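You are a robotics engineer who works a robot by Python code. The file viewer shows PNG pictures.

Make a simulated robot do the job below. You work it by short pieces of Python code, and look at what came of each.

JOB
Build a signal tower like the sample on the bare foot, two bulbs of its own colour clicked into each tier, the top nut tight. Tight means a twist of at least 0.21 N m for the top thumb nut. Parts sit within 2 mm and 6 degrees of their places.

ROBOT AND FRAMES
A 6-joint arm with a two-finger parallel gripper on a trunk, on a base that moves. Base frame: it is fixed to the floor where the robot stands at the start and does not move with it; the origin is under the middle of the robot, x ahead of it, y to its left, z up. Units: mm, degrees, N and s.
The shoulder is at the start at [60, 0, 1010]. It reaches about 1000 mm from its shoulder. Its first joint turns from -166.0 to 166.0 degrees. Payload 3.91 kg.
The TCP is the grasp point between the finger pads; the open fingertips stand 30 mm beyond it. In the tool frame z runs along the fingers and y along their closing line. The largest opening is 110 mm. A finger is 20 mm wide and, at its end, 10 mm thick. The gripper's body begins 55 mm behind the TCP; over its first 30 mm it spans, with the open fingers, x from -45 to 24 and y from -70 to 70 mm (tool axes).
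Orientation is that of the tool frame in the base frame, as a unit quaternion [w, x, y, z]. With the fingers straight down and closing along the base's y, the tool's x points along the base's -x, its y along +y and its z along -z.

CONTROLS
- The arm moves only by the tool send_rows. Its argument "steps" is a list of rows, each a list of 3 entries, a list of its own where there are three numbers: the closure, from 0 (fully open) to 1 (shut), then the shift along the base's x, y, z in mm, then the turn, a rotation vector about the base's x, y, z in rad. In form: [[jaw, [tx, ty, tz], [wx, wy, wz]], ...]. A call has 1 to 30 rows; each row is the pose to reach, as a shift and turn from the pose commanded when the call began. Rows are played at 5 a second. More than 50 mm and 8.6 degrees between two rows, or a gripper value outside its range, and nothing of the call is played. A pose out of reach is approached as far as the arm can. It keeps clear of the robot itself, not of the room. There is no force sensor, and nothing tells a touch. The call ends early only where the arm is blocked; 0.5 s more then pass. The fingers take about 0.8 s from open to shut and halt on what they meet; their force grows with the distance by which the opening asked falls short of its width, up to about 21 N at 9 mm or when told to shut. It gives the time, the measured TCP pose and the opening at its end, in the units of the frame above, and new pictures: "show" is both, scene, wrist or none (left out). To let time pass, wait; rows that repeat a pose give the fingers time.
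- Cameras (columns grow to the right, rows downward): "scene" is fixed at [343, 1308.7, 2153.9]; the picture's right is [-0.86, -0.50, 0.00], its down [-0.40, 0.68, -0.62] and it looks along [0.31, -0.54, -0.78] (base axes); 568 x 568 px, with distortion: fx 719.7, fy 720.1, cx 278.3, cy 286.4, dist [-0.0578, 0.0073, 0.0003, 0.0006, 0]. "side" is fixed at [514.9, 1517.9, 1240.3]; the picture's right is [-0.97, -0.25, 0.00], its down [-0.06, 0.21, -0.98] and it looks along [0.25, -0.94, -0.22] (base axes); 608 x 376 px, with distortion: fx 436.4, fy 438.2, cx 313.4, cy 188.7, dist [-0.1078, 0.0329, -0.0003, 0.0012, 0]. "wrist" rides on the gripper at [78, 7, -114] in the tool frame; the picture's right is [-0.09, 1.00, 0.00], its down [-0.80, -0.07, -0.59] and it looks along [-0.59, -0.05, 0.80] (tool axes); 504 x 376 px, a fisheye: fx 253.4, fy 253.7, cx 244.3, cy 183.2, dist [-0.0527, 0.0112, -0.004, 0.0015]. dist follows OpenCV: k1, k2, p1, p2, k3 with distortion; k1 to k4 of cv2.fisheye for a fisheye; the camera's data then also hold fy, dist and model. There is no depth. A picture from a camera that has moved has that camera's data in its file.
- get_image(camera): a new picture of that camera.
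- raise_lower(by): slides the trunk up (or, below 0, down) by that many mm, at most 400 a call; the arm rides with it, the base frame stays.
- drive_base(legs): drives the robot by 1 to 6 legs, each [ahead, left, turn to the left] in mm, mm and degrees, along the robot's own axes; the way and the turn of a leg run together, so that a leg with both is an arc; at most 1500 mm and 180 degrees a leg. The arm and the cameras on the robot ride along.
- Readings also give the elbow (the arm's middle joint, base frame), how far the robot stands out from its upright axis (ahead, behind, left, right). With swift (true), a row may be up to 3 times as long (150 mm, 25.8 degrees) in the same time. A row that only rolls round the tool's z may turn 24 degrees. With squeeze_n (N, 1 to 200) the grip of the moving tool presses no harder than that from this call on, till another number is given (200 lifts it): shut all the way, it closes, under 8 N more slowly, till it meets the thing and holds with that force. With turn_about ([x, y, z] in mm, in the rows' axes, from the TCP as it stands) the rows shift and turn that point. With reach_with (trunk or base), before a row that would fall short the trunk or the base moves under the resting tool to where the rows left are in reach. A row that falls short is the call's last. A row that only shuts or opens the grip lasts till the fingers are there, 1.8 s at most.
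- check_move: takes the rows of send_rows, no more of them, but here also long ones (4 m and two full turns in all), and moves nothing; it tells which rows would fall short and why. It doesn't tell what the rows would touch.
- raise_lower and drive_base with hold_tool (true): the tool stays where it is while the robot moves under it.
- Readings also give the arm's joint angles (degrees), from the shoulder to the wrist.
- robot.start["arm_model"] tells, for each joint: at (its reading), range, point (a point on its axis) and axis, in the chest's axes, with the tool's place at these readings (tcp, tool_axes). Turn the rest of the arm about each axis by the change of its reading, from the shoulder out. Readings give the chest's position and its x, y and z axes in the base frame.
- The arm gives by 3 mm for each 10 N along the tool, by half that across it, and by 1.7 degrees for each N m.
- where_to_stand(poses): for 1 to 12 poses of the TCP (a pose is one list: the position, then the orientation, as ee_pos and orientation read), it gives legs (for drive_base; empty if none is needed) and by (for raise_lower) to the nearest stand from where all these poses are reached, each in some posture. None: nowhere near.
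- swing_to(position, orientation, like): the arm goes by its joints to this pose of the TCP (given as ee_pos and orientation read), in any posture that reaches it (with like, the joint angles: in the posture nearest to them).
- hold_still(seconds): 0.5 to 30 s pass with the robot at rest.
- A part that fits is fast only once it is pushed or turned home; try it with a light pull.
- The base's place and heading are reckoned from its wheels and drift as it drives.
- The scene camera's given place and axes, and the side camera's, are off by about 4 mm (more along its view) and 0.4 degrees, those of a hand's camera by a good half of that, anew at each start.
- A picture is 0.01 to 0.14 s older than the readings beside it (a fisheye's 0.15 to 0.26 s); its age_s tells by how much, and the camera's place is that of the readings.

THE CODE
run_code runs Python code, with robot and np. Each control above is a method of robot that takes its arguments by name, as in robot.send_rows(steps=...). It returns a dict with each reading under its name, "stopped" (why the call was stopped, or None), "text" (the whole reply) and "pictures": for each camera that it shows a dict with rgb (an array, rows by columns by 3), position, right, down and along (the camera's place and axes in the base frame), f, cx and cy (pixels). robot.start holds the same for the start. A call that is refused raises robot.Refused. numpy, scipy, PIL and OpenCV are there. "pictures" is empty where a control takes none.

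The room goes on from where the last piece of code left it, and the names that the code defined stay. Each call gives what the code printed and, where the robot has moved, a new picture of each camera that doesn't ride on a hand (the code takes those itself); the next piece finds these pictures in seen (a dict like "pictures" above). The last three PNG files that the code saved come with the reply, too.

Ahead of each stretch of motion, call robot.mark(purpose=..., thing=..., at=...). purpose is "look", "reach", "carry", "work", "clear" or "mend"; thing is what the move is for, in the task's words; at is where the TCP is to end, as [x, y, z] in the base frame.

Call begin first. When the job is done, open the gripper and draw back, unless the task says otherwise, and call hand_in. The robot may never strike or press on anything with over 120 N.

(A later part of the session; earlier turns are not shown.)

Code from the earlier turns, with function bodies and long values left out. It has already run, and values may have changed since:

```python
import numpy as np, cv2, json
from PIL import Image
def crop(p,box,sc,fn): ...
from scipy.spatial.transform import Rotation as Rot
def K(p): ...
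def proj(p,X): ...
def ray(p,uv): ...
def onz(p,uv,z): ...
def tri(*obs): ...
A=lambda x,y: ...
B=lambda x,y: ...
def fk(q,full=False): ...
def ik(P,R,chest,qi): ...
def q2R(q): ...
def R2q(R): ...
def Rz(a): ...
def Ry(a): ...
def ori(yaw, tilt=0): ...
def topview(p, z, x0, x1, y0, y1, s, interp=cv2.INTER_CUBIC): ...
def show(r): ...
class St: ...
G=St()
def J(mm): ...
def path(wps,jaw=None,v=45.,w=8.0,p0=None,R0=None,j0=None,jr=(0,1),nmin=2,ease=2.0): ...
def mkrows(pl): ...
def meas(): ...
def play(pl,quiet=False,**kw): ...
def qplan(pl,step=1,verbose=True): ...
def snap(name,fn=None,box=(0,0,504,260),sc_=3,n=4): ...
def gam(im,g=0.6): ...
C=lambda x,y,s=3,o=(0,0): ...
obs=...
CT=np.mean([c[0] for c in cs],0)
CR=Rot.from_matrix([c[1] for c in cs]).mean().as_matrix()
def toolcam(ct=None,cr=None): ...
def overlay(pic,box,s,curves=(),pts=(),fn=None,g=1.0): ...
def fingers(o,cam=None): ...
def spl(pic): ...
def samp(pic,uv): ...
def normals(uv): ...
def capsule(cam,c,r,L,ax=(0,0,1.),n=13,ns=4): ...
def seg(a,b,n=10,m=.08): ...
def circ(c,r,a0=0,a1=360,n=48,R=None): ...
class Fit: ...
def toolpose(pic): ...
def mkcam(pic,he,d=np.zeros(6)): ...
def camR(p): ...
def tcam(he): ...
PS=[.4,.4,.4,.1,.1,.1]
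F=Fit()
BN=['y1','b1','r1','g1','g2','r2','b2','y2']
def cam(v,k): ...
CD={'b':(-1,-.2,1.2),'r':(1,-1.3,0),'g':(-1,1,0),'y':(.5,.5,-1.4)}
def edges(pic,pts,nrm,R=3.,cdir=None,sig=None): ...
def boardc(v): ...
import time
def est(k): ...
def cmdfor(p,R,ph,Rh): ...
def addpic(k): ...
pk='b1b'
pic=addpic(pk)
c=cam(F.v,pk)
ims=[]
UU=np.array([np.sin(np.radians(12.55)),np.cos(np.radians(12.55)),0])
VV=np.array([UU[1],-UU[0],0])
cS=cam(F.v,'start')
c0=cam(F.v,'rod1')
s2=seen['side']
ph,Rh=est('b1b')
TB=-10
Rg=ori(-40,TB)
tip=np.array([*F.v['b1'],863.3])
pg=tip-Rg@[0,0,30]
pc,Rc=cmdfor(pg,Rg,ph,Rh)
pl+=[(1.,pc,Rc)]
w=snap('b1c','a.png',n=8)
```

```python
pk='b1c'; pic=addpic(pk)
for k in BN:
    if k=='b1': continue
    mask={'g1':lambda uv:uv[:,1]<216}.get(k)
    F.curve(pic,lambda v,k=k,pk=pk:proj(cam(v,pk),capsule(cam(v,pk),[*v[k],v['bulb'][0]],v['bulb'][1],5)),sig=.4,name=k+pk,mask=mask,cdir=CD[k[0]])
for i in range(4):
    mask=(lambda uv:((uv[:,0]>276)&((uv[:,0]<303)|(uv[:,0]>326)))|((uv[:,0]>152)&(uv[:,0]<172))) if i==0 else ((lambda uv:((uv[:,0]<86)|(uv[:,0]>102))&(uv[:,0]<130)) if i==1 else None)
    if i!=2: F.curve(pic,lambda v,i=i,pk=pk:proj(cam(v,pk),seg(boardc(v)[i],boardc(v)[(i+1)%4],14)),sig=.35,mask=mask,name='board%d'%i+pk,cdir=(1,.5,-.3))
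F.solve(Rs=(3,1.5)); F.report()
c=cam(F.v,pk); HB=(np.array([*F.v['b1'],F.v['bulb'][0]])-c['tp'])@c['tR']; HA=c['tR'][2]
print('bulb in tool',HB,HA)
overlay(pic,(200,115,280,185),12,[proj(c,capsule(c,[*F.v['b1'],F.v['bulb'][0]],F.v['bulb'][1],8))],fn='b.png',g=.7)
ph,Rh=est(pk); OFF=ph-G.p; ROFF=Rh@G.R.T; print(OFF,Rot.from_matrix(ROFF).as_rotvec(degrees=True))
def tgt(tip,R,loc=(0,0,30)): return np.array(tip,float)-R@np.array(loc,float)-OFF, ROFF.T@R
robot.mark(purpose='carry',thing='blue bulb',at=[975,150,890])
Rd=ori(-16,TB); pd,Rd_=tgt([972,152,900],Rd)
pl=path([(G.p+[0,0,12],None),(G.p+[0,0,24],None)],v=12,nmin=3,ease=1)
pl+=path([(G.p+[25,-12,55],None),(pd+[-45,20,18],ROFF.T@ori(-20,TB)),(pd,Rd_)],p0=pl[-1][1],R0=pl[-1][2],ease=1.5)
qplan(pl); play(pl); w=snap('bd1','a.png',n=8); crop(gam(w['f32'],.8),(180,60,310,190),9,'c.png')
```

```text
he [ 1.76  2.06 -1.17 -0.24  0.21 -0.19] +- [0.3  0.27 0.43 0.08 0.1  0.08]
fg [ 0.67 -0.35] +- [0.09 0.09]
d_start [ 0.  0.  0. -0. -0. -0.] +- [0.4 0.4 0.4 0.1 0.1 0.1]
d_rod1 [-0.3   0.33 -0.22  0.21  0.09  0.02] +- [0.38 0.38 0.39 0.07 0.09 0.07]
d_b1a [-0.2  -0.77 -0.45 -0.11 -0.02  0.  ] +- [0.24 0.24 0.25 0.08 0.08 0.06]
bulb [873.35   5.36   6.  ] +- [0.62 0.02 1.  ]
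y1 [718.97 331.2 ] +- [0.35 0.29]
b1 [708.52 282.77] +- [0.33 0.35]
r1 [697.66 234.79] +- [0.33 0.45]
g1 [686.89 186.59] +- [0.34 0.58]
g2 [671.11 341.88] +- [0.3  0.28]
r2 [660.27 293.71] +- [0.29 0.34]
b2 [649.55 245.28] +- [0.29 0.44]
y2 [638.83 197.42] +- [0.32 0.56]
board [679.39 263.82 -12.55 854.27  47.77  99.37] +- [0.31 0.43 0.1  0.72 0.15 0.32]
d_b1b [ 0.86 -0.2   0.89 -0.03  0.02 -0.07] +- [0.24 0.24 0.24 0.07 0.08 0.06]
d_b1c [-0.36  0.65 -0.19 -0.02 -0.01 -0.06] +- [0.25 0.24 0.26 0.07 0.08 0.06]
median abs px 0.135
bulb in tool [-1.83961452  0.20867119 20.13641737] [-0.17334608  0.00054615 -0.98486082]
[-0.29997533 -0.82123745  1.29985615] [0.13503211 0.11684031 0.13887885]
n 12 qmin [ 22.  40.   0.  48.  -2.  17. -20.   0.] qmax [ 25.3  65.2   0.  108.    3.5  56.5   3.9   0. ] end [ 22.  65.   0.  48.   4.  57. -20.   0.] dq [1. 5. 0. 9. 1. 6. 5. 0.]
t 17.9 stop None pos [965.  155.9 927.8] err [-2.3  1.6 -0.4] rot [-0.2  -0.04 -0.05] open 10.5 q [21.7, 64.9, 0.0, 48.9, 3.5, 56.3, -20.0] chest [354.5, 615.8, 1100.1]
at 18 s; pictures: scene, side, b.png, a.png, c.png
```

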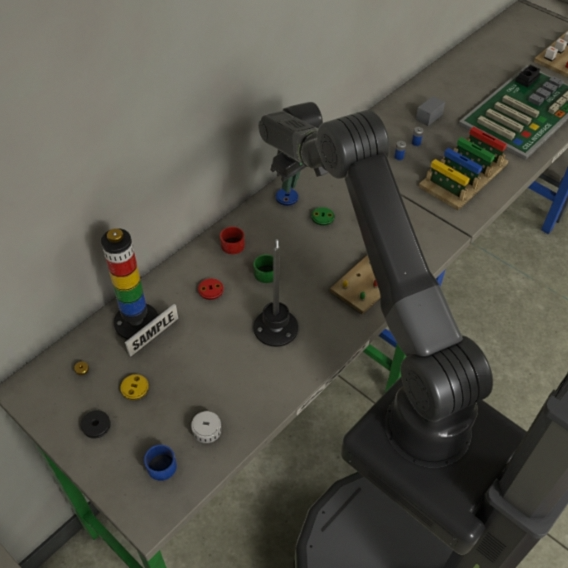

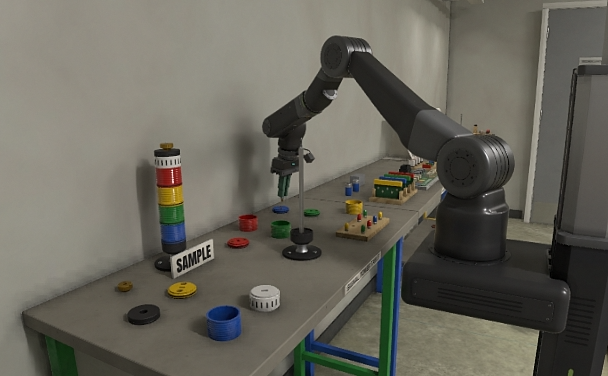

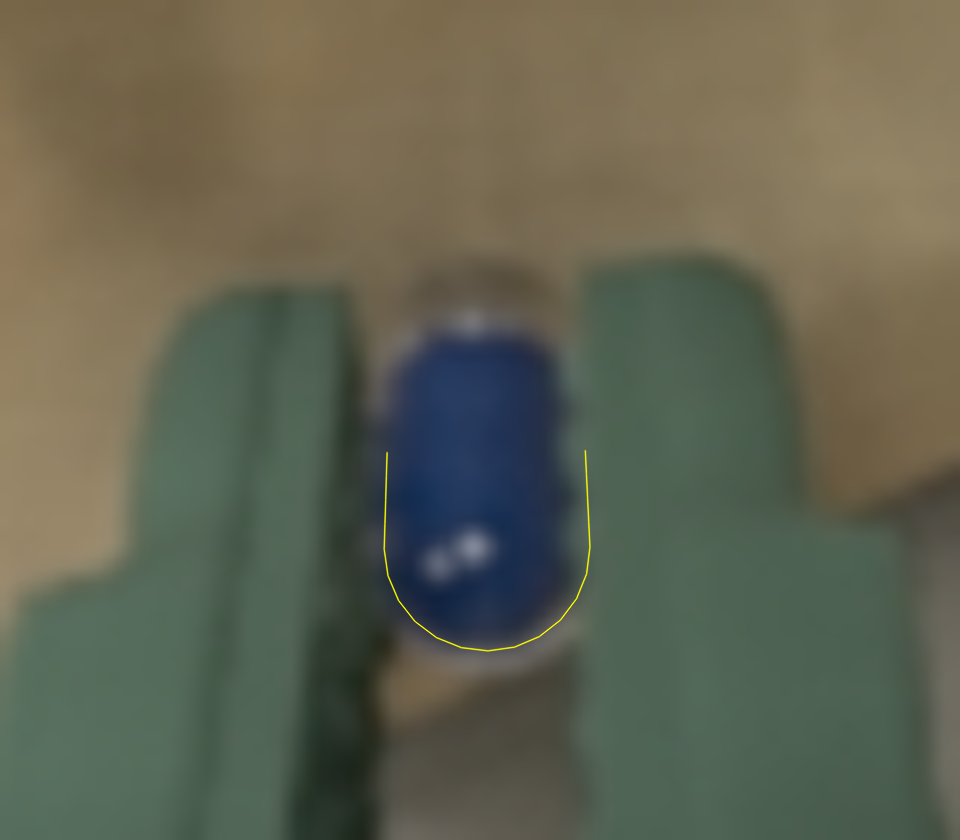

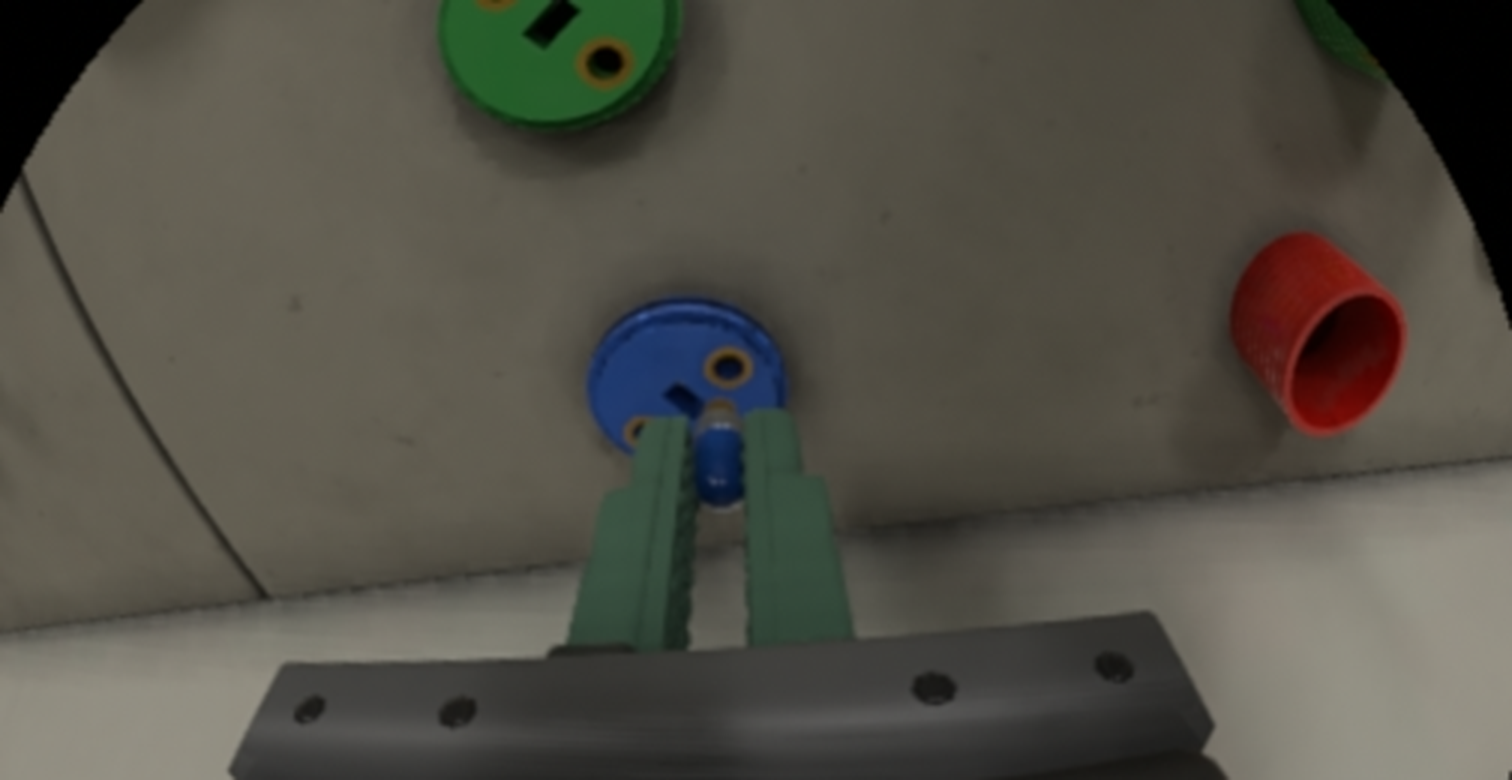

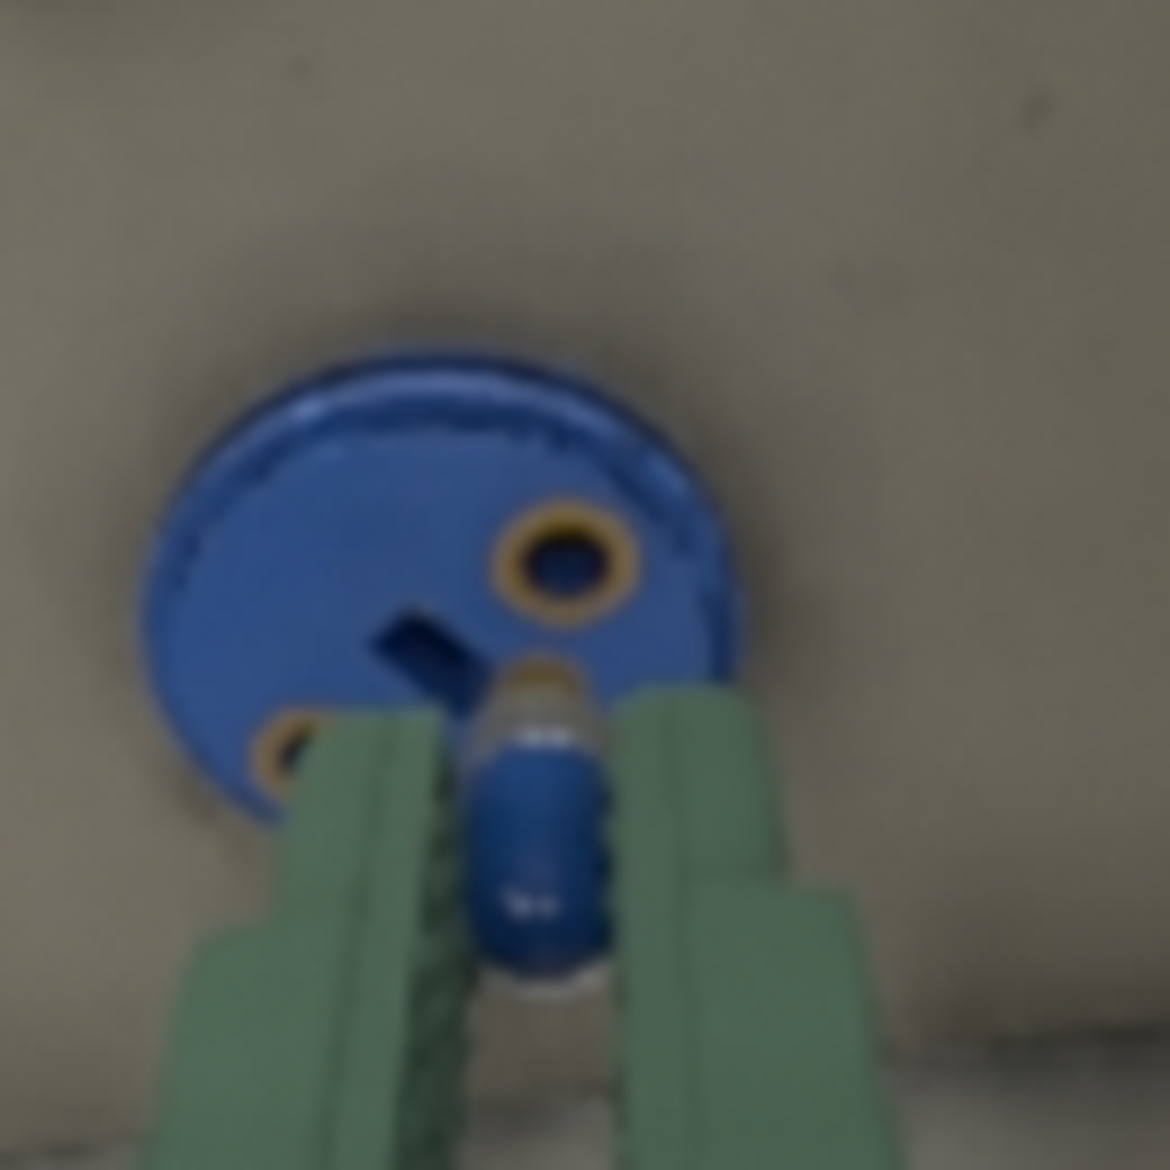

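```python
def snapfix(name,n=12):
    ims=[]
    for i in range(n):
        p_=robot.get_image(camera=name)['pictures'][name]; ims.append(p_['rgb'].astype(np.float32))
    p_=dict(p_); p_['f32']=np.mean(ims,0); p_['rgb']=np.clip(p_['f32']+.5,0,255).astype(np.uint8); return p_
pk='bd1'; pic=addpic(pk); c=cam(F.v,pk)
a=overlay(pic,(135,0,240,55),12,g=.6)
b=overlay(G.pics['b1c'],(455,155,504,210),12,g=.6); d=overlay(G.pics['b1a'],(448,140,504,195),12,g=.6)
Image.fromarray(np.vstack([a,np.hstack([b,d])])).save('a.png')
s2=snapfix('side'); SIDE1=s2
Image.fromarray(overlay(s2,(110,270,290,350),8,g=.8)).save('b.png')
Image.fromarray(np.hstack([overlay(s2,(145,135,200,275),9,g=.7),overlay(s2,(265,130,335,270),9,g=.7)])).save('c.png')
for z in(848,851,854):
    print(z,[onz(c,C(*uv,9,(180,60)),z).round(1) for uv in [(565,563),(312,755),(432,662),(143,620),(742,620)]])
```

```text
848 [array([981.2, 151.8, 848. ]), array([992.9, 120.3, 848. ]), array([987. , 135.8, 848. ]), array([971.7, 112.3, 848. ]), array([993.3, 165.1, 848. ])]
851 [array([979.4, 152.5, 851. ]), array([990.9, 121.5, 851. ]), array([985.1, 136.8, 851. ]), array([970. , 113.6, 851. ]), array([991.3, 165.6, 851. ])]
854 [array([977.6, 153.1, 854. ]), array([988.9, 122.7, 854. ]), array([983.2, 137.7, 854. ]), array([968.4, 114.9, 854. ]), array([989.3, 166. , 854. ])]
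at 18 s; pictures: a.png, b.png, c.png
```

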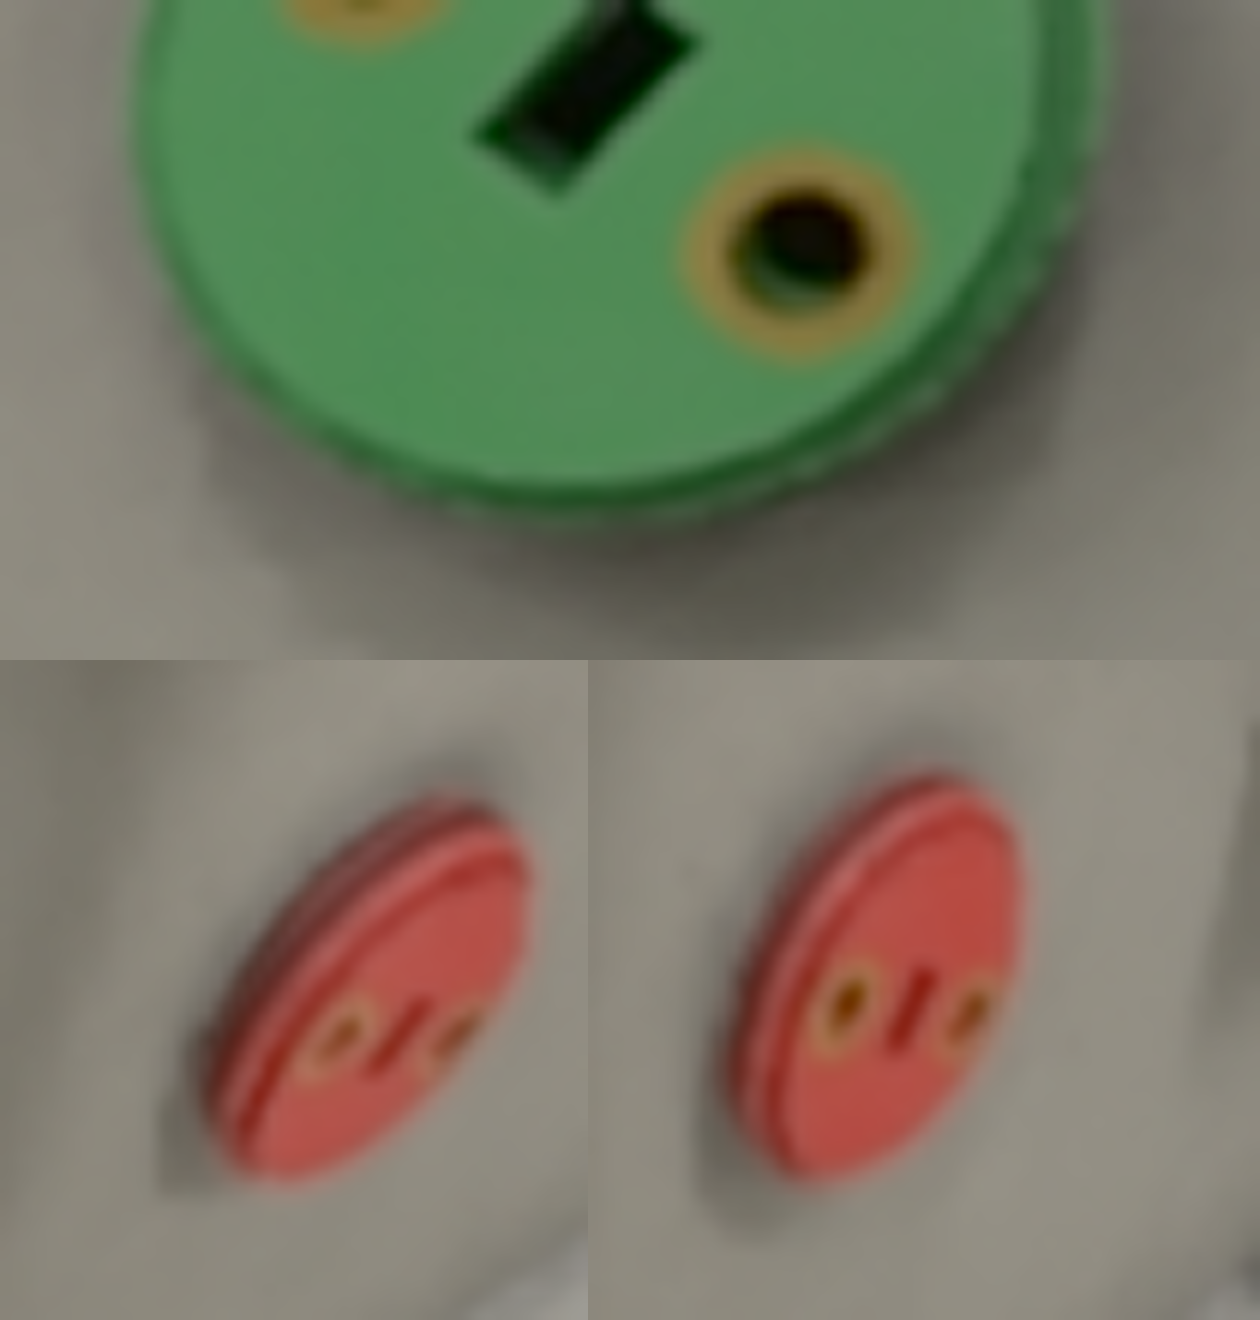

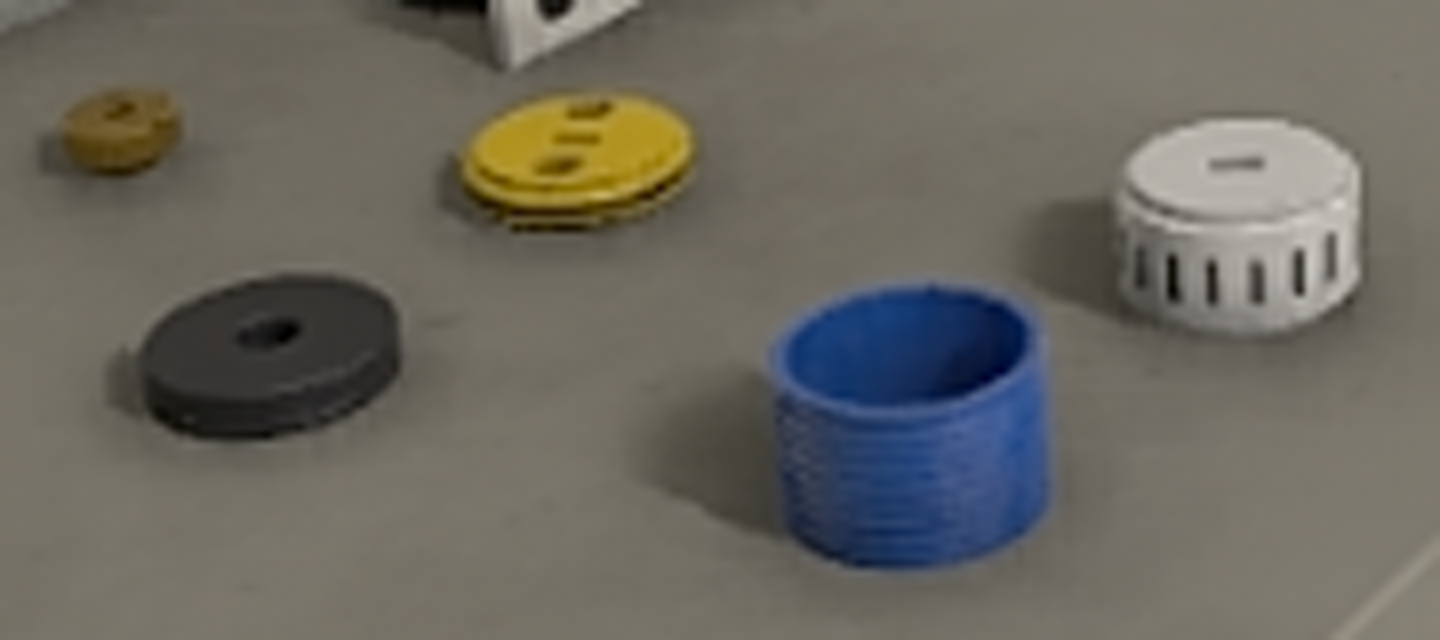

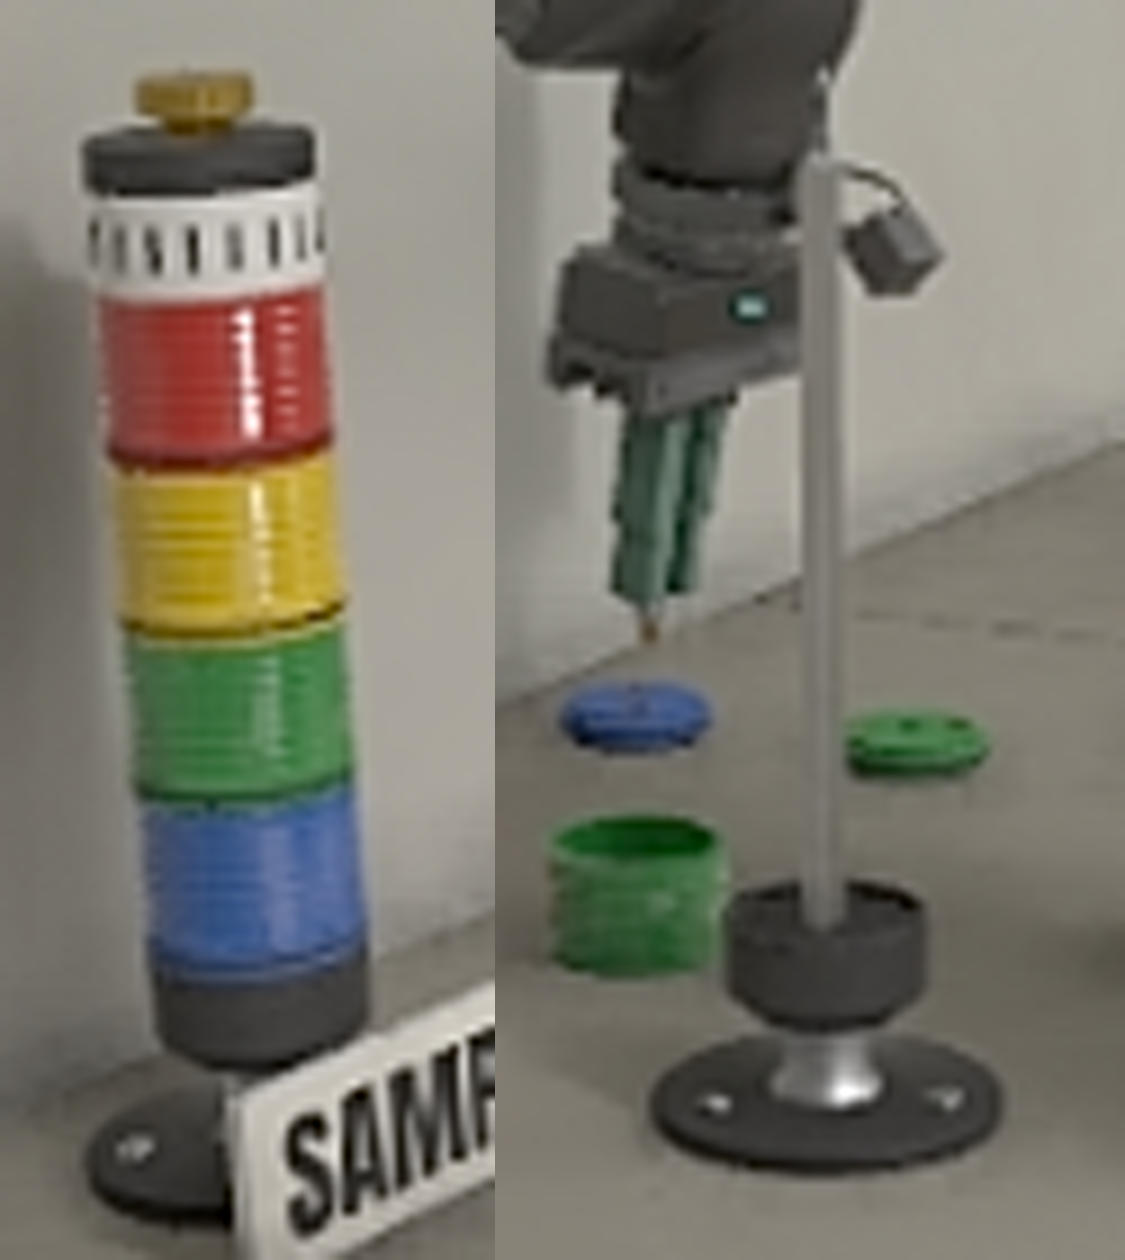

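```python
def shift(a,b,box):
    A_=a['f32'][box[1]:box[3],box[0]:box[2]].mean(2); B_=b['f32'][box[1]:box[3],box[0]:box[2]].mean(2)
    M_=np.eye(2,3,dtype=np.float32); cc,M_=cv2.findTransformECC(A_,B_,M_,cv2.MOTION_TRANSLATION,(3,100,1e-6),None,3); return M_[:,2].round(2)
w2=snap('tmp',n=8); print(shift(G.pics['bd1'],w2,(190,92,270,130)),G.pics['bd1']['position'],w2['position'])
G.r=robot.hold_still(seconds=0.5); show(G.r); print(meas()[0]-G.p)
w3=snap('bd1h',n=8); print(shift(G.pics['bd1'],w3,(190,92,270,130)),w3['position'])
for k,x in G.pics.items():
    R2=camR(x).T@CR; p2=x['position']-R2@CT
    print(k,'read-cmd',(x['tp']-x['cp']).round(1),'cam-cmd',(p2-x['cp']).round(1),'rot',Rot.from_matrix(x['tR']@x['cR'].T).as_rotvec(degrees=True).round(2),Rot.from_matrix(R2@x['cR'].T).as_rotvec(degrees=True).round(2), 'fit-cmd',(est(k)[0]-x['cp']).round(1) if 'd_'+k in F.v else '')
```

```text
[ 0. -0.] [ 875.6  188.9 1026.9] [ 875.6  188.9 1026.9]
{'stopped': None, 't': 18.4, 'ee_pos': [964.9, 155.9, 927.8], 'orientation': [0.088, 0.141, 0.986, -0.015], 'opening': 10.5, 'joint angles': [21.7, 64.9, 0.0, 48.9, 3.5, 56.3, -20.0], 'robot x, y, heading': [352.0, 620.3, -12.8], 'chest position': [354.5, 615.7, 1100.1]}
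[-2.39233508  1.64284481 -0.44437644]
[-0.76 -0.96] [ 875.5  188.9 1026.8]
start read-cmd [0. 0. 0.] cam-cmd [-0. -0. -0.] rot [0. 0. 0.] [ 0.   -0.03 -0.01] fit-cmd [-0. -0. -0.]
rod1 read-cmd [ 0.8 -2.4 -1.2] cam-cmd [ 0.1 -2.3 -1.1] rot [ 0.07 -0.35  0.14] [ 0.2  -0.32  0.18] fit-cmd [ 0.1 -2.  -1.4]
b1a read-cmd [-0.7 -0.9  1. ] cam-cmd [-0.1 -1.3  0.9] rot [ 0.24 -0.33  0.12] [ 0.13 -0.28  0.1 ] fit-cmd [-0.6 -1.9  0.5]
b1b read-cmd [-0.3 -0.2  0.6] cam-cmd [-1.4 -1.1  0.4] rot [0.13 0.03 0.17] [0.12 0.15 0.1 ] fit-cmd [ 0.1 -0.8  1.4]
b1c read-cmd [-0.3 -1.6  1.3] cam-cmd [ 0.4 -1.3  1.7] rot [0.11 0.24 0.16] [0.19 0.02 0.25] fit-cmd [-0.3 -0.8  1.3]
bd1 read-cmd [-2.3  1.6 -0.4] cam-cmd [-0.9  0.3 -0.3] rot [-0.2  -0.04 -0.05] [-0.09 -0.02 -0.09] fit-cmd [-1.6  1.  -0.4]
tmp read-cmd [-2.3  1.6 -0.4] cam-cmd [-0.9  0.3 -0.3] rot [-0.2  -0.04 -0.05] [-0.09 -0.02 -0.09] fit-cmd 
bd1h read-cmd [-2.4  1.6 -0.4] cam-cmd [-1.1  0.2 -0.4] rot [-0.19 -0.04 -0.16] [-0.07 -0.03 -0.13] fit-cmd
at 18 s; pictures: scene, side
```

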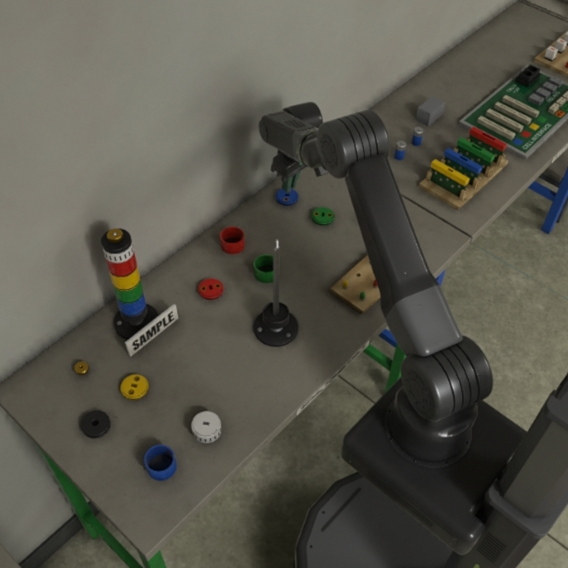

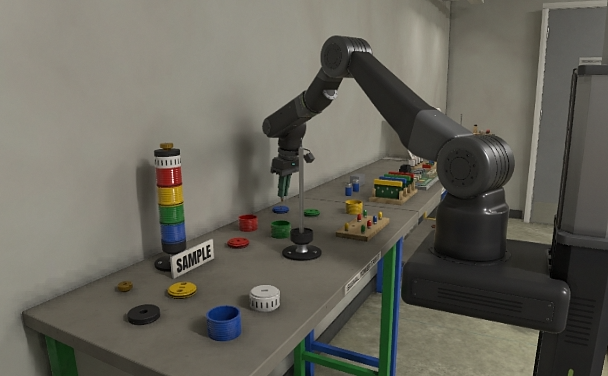

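```python
F.pr['d_rod1']=(np.array([0,1.,0,0,0,0]),np.array([.6,1.,.6,.12,.12,.15]))
F.pr['d_b1a']=(np.array([0,0,.8,0,0,0]),np.array([.5,.5,.9,.1,.1,.1]))
F.pr['d_b1b']=(np.array([0,0,.5,0,0,0]),np.array([.5,.5,.7,.1,.1,.1]))
F.v.pop('d_bd1');F.pr.pop('d_bd1'); addpic('bd1h')
# disc geometry: ztop, r boss, r flange, flange top depth, flange bottom depth, socket offset, hole r, ring r, slot half long, half short
F.var('dg',[852,25.3,28.5,3.5,7,16.7,3.7,6.2,7,3.2],[4,1,1,1.5,2,1,.5,.5,1,1])
F.var('bdisc',[984.4,137.2,-69.6],[20,20,20])
def dpose(v,k):
    d=v[k]; return np.array([d[0],d[1],v['dg'][0]]),Rz(d[2])
def azto(c,X): return np.degrees(np.arctan2(c['position'][1]-X[1],c['position'][0]-X[0]))
def add_disc(F,k,pk,camf=None,pose=None,mask=None,parts=('near','far','ring','hole','slot'),sig=.3,socks=(-1,1),cd=None):
    camf=camf or (lambda v:cam(v,pk)); pose=pose or (lambda v:dpose(v,k)); pic=G.pics[pk]
    c=camf(F.v); X,R=pose(F.v); cl=R.T@(c['position']-X); az=np.degrees(np.arctan2(cl[1],cl[0]))-0; y0=0
    def mk(f):
        def g(v):
            X,R=pose(v); return proj(camf(v),X+f(v['dg'])@R.T)
        return g
    nm=k+' '+pk+' '
    if 'near' in parts: F.curve(pic,mk(lambda g:circ([0,0,-g[4]],g[2],az-80,az+80,25)),sig=sig,mask=mask,name=nm+'near',cdir=cd)
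    if 'side' in parts:
        for s in(-1,1): F.curve(pic,mk(lambda g,s=s:circ([0,0,-g[3]],g[2],az+s*92,az+s*125,6)),sig=sig,mask=mask,name=nm+'side',cdir=cd)
    if 'far' in parts: F.curve(pic,mk(lambda g:circ([0,0,0],g[1],az+150,az+210,10)),sig=sig,mask=mask,name=nm+'far',cdir=cd)
    if 'top' in parts: F.curve(pic,mk(lambda g:circ([0,0,0],g[1],0,352,45)),sig=sig,mask=mask,name=nm+'top',cdir=(1,1,1))
    for s in socks:
        if 'hole' in parts: F.curve(pic,mk(lambda g,s=s:circ([s*g[5],0,0],g[6],0,340,18)),sig=sig,mask=mask,name=nm+'hole',cdir=(1,1,.3,'+'))
        if 'ring' in parts: F.curve(pic,mk(lambda g,s=s:circ([s*g[5],0,0],g[7],0,340,18)),sig=sig*1.5,mask=mask,name=nm+'ring',cdir={'b':(1,.5,-1),'g':(1,-.3,0),'r':(0,1,0),'y':(1,1,0)}[k[0]],R=1.5)
    if 'slot' in parts:
        for s in(-1,1):
            F.curve(pic,mk(lambda g,s=s:seg([s*g[9],-s*g[8],0],[s*g[9],s*g[8],0],6,.15)),sig=sig,mask=mask,name=nm+'slotL',cdir=(1,1,1),R=1.5)
            F.curve(pic,mk(lambda g,s=s:seg([g[9],s*g[8],0],[-g[9],s*g[8],0],3,.3)),sig=sig,mask=mask,name=nm+'slotS',cdir=(1,1,1),R=1.5)
def fmask(o,extra=2.,bulb=False):
    """true where not hidden by fingers / gripper body"""
    m=np.ones((376,504),np.uint8); c=tcam(F.v['he'])
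    for s in(-1,1):
        for (z0,z1,t) in((30,0,10),(3,-55,17)):
            P=np.array([[x,s*y,z] for x in(-10,10) for y in(o/2,o/2+t) for z in np.linspace(z0,z1,4)])
            cv2.fillConvexPoly(m,cv2.convexHull(proj(c,P).round().astype(np.int32)),0)
    if bulb: cv2.fillConvexPoly(m,cv2.convexHull(proj(c,np.vstack([circ([0,0,18],6),circ([2,0,36],5),circ([3,0,46],3.3)])).round().astype(np.int32)),0)
    cv2.fillConvexPoly(m,np.array([[92,220],[385,203],[460,375],[40,375]]),0)
    yy,xx=np.mgrid[:376,:504]; m[np.hypot(xx-251.5,yy-187.5)>262]=0
    m=cv2.erode(m,np.ones((int(2*extra+1),)*2,np.uint8))
    return lambda uv:m[np.clip(uv[:,1].round().astype(int),0,375),np.clip(uv[:,0].round().astype(int),0,503)]>0
c=cam(F.v,'bd1h'); pic=G.pics['bd1h']
gs=onz(c,C(800,252,12,(135,0))+[-.8,-1],852); gc=onz(c,C(588,88,12,(135,0))+[-.8,-1],852); print(gs,gc)
F.var('gdisc',[gc[0],gc[1],np.degrees(np.arctan2(*(gs-gc)[1::-1]))],[20,20,20])
add_disc(F,'bdisc','bd1h',mask=fmask(10.5,bulb=True),parts=('near','side','ring','hole','slot'))
add_disc(F,'gdisc','bd1h',parts=('top','ring','hole','slot'))
F.measure(2)
Image.fromarray(np.vstack([F.draw(pic,(185,90,275,160),12),F.draw(pic,(140,0,230,50),12)])).save('a.png')
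```

```text
[887.62519223 157.99686693 852.        ] [872.57598248 151.55832588 852.        ]
at 18 s; pictures: a.png
```

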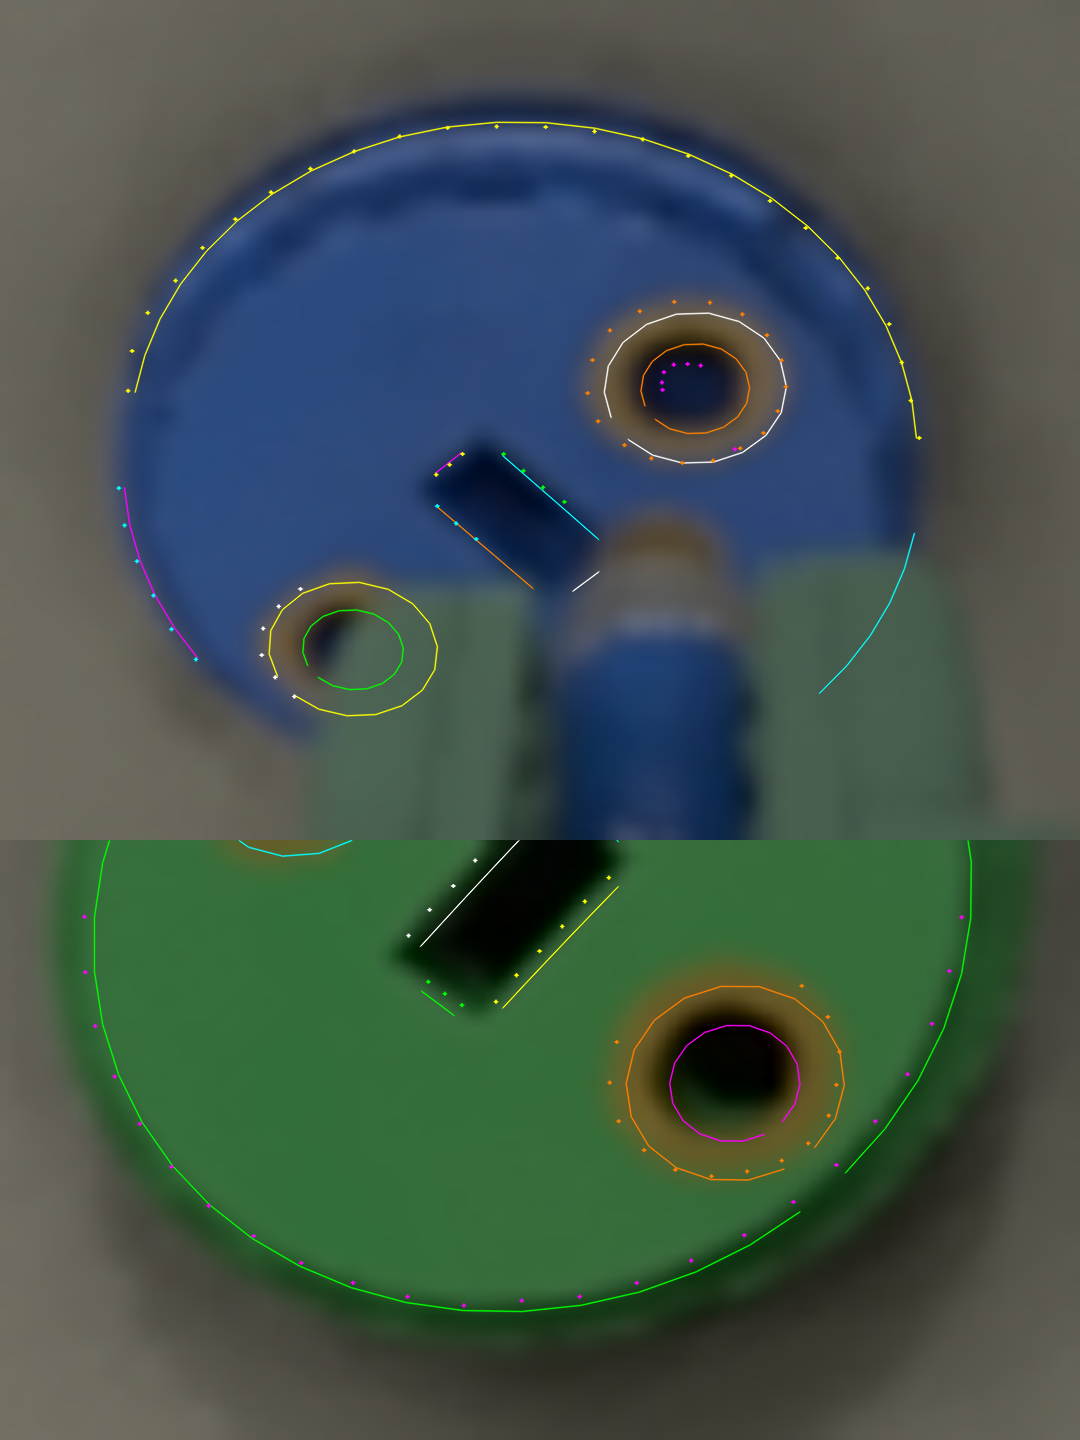

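```python
F.cur=[c for c in F.cur if 'disc' not in c['name']]
SIL={'b':(-1,-.6,.3,'+'),'g':(-1,0,-.8,'+'),'r':(.5,-1,-1,'+'),'y':(.7,.5,-1,'+')}
def add_disc(F,k,pk,camf=None,pose=None,mask=None,parts=('near','far','ring','hole','slot'),sig=.3,socks=(-1,1)):
    camf=camf or (lambda v:cam(v,pk)); pose=pose or (lambda v:dpose(v,k)); pic=G.pics[pk]; cd=SIL[k[0]]
    c=camf(F.v); X,R=pose(F.v); cl=R.T@(c['position']-X); az=np.degrees(np.arctan2(cl[1],cl[0]))
    def mk(f):
        def g(v):
            X,R=pose(v); return proj(camf(v),X+f(v['dg'])@R.T)
        return g
    nm=k+' '+pk+' '
    if 'near' in parts: F.curve(pic,mk(lambda g:circ([0,0,-g[4]],g[2],az-75,az+75,25)),sig=sig*1.3,mask=mask,name=nm+'near',cdir=cd)
    if 'side' in parts:
        for s in(-1,1): F.curve(pic,mk(lambda g,s=s:circ([0,0,-g[3]],g[2],az+s*105-15,az+s*105+15,6)),sig=sig*1.3,mask=mask,name=nm+'side',cdir=cd)
    if 'far' in parts: F.curve(pic,mk(lambda g:circ([0,0,0],g[1],az+155,az+205,8)),sig=sig*1.3,mask=mask,name=nm+'far',cdir=cd)
    if 'top' in parts: F.curve(pic,mk(lambda g:circ([0,0,0],g[1],0,352,45)),sig=sig,mask=mask,name=nm+'top',cdir=(1,1,1,'+'))
    if 'topn' in parts: F.curve(pic,mk(lambda g:circ([0,0,0],g[1],az-70,az+70,20)),sig=sig*1.3,mask=mask,name=nm+'topn',cdir=(1,1,1,'+'),R=1.2)
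    for s in socks:
        if 'hole' in parts: F.curve(pic,mk(lambda g,s=s:circ([s*g[5],0,0],g[6],0,340,18)),sig=sig,mask=mask,name=nm+'hole',cdir=(-1,-1,-.2,'+'))
        if 'ring' in parts: F.curve(pic,mk(lambda g,s=s:circ([s*g[5],0,0],g[7],0,340,18)),sig=sig*1.5,mask=mask,name=nm+'ring',cdir={'b':(1,.5,-1,'+'),'g':(1,-.3,0,'+'),'r':(0,1,0,'+'),'y':(-1,-1,0,'+')}[k[0]],R=1.5)
    if 'slot' in parts:
        for s in(-1,1):
            F.curve(pic,mk(lambda g,s=s:seg([s*g[9],-s*g[8],0],[s*g[9],s*g[8],0],6,.15)),sig=sig,mask=mask,name=nm+'slotL',cdir=(-1,-1,-1,'+'),R=1.5)
            F.curve(pic,mk(lambda g,s=s:seg([s*g[9],s*g[8],0],[-s*g[9],s*g[8],0],3,.3)),sig=sig,mask=mask,name=nm+'slotS',cdir=(-1,-1,-1,'+'),R=1.5)
F.v['dg'][4]=9; F.pr['dg'][0][4]=8.5
c0=cam(F.v,'rod1')
for k,ang in(('rdisc',45),('ydisc',-75)):
    X=onz(c0,C(*obs[k]),852); F.var(k,[X[0],X[1],ang],[20,20,20])
add_disc(F,'bdisc','bd1h',mask=fmask(10.5,bulb=True),parts=('near','side','ring','hole','slot','topn'))
add_disc(F,'gdisc','bd1h',parts=('top','ring','hole','slot'))
for k in('bdisc','gdisc','rdisc','ydisc'): add_disc(F,k,'rod1',parts=('near','side','far'),sig=.3)
for pk in('b1a','b1b','b1c'): add_disc(F,'rdisc',pk,parts=('side','far'),sig=.4,mask=fmask(20))
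t0=time.time();F.solve(Rs=(3,2,1.5)); F.report(); print(time.time()-t0)
p1=G.pics['rod1']
Image.fromarray(np.vstack([F.draw(pic,(185,90,275,160),12),F.draw(pic,(140,0,230,50),12)])).save('a.png')
Image.fromarray(np.vstack([np.hstack([F.draw(p1,(int(u/3-18),int(v/3-18),int(u/3-18)+36,int(v/3-18)+36),9) for u,v in[obs[k] for k in('bdisc','gdisc','rdisc','ydisc')]]),
 np.hstack([F.draw(G.pics[k],(u-18,v-18,u+18,v+18),9) for k,u,v in(('b1a',473,167),('b1b',486,191),('b1c',486,183),('b1c',486,183))])])).save('b.png')
```

```text
he [ 1.73  2.4  -1.15 -0.11  0.22 -0.16] +- [0.29 0.21 0.42 0.06 0.09 0.06]
fg [ 0.68 -0.34] +- [0.09 0.09]
d_start [-0.  0.  0.  0.  0.  0.] +- [0.4 0.4 0.4 0.1 0.1 0.1]
d_rod1 [-0.28  2.48 -0.12  0.15  0.2   0.27] +- [0.52 0.59 0.53 0.08 0.08 0.06]
d_b1a [ 0.04 -0.85 -0.17 -0.15  0.02 -0.03] +- [0.24 0.27 0.33 0.07 0.07 0.06]
bulb [873.03   5.38   6.  ] +- [0.65 0.02 1.  ]
y1 [719.27 330.97] +- [0.34 0.29]
b1 [708.79 282.38] +- [0.32 0.35]
r1 [697.91 234.13] +- [0.32 0.45]
g1 [687.09 185.64] +- [0.32 0.56]
g2 [671.28 341.71] +- [0.31 0.3 ]
r2 [660.39 293.36] +- [0.3  0.36]
b2 [649.6  244.69] +- [0.3  0.44]
y2 [638.8  196.51] +- [0.32 0.55]
board [679.48 263.24 -12.56 853.99  47.92  99.79] +- [0.31 0.4  0.08 0.73 0.16 0.32]
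d_b1b [ 0.95 -0.38  1.11 -0.01 -0.02 -0.07] +- [0.24 0.25 0.31 0.07 0.07 0.06]
d_b1c [-0.36  0.49 -0.06 -0.   -0.09 -0.06] +- [0.26 0.25 0.31 0.07 0.07 0.06]
d_bd1h [-0.16  0.08  0.11 -0.02  0.06 -0.01] +- [0.34 0.37 0.35 0.1  0.09 0.09]
dg [853.96  25.23  28.83   4.08   9.04  16.33   3.91   6.6    6.39   3.3 ] +- [0.65 0.09 0.14 0.33 0.32 0.08 0.04 0.06 0.11 0.06]
bdisc [982.48 137.7  -68.19] +- [0.57 0.49 0.29]
gdisc [871.42 151.8   23.28] +- [0.41 0.47 0.37]
rdisc [984.3  485.89  44.3 ] +- [0.62 0.46 6.95]
ydisc [978.59 784.22 -64.13] +- [0.88 0.86 1.96]
median abs px 0.128
111.38600444793701
at 18 s; pictures: a.png, b.png
```

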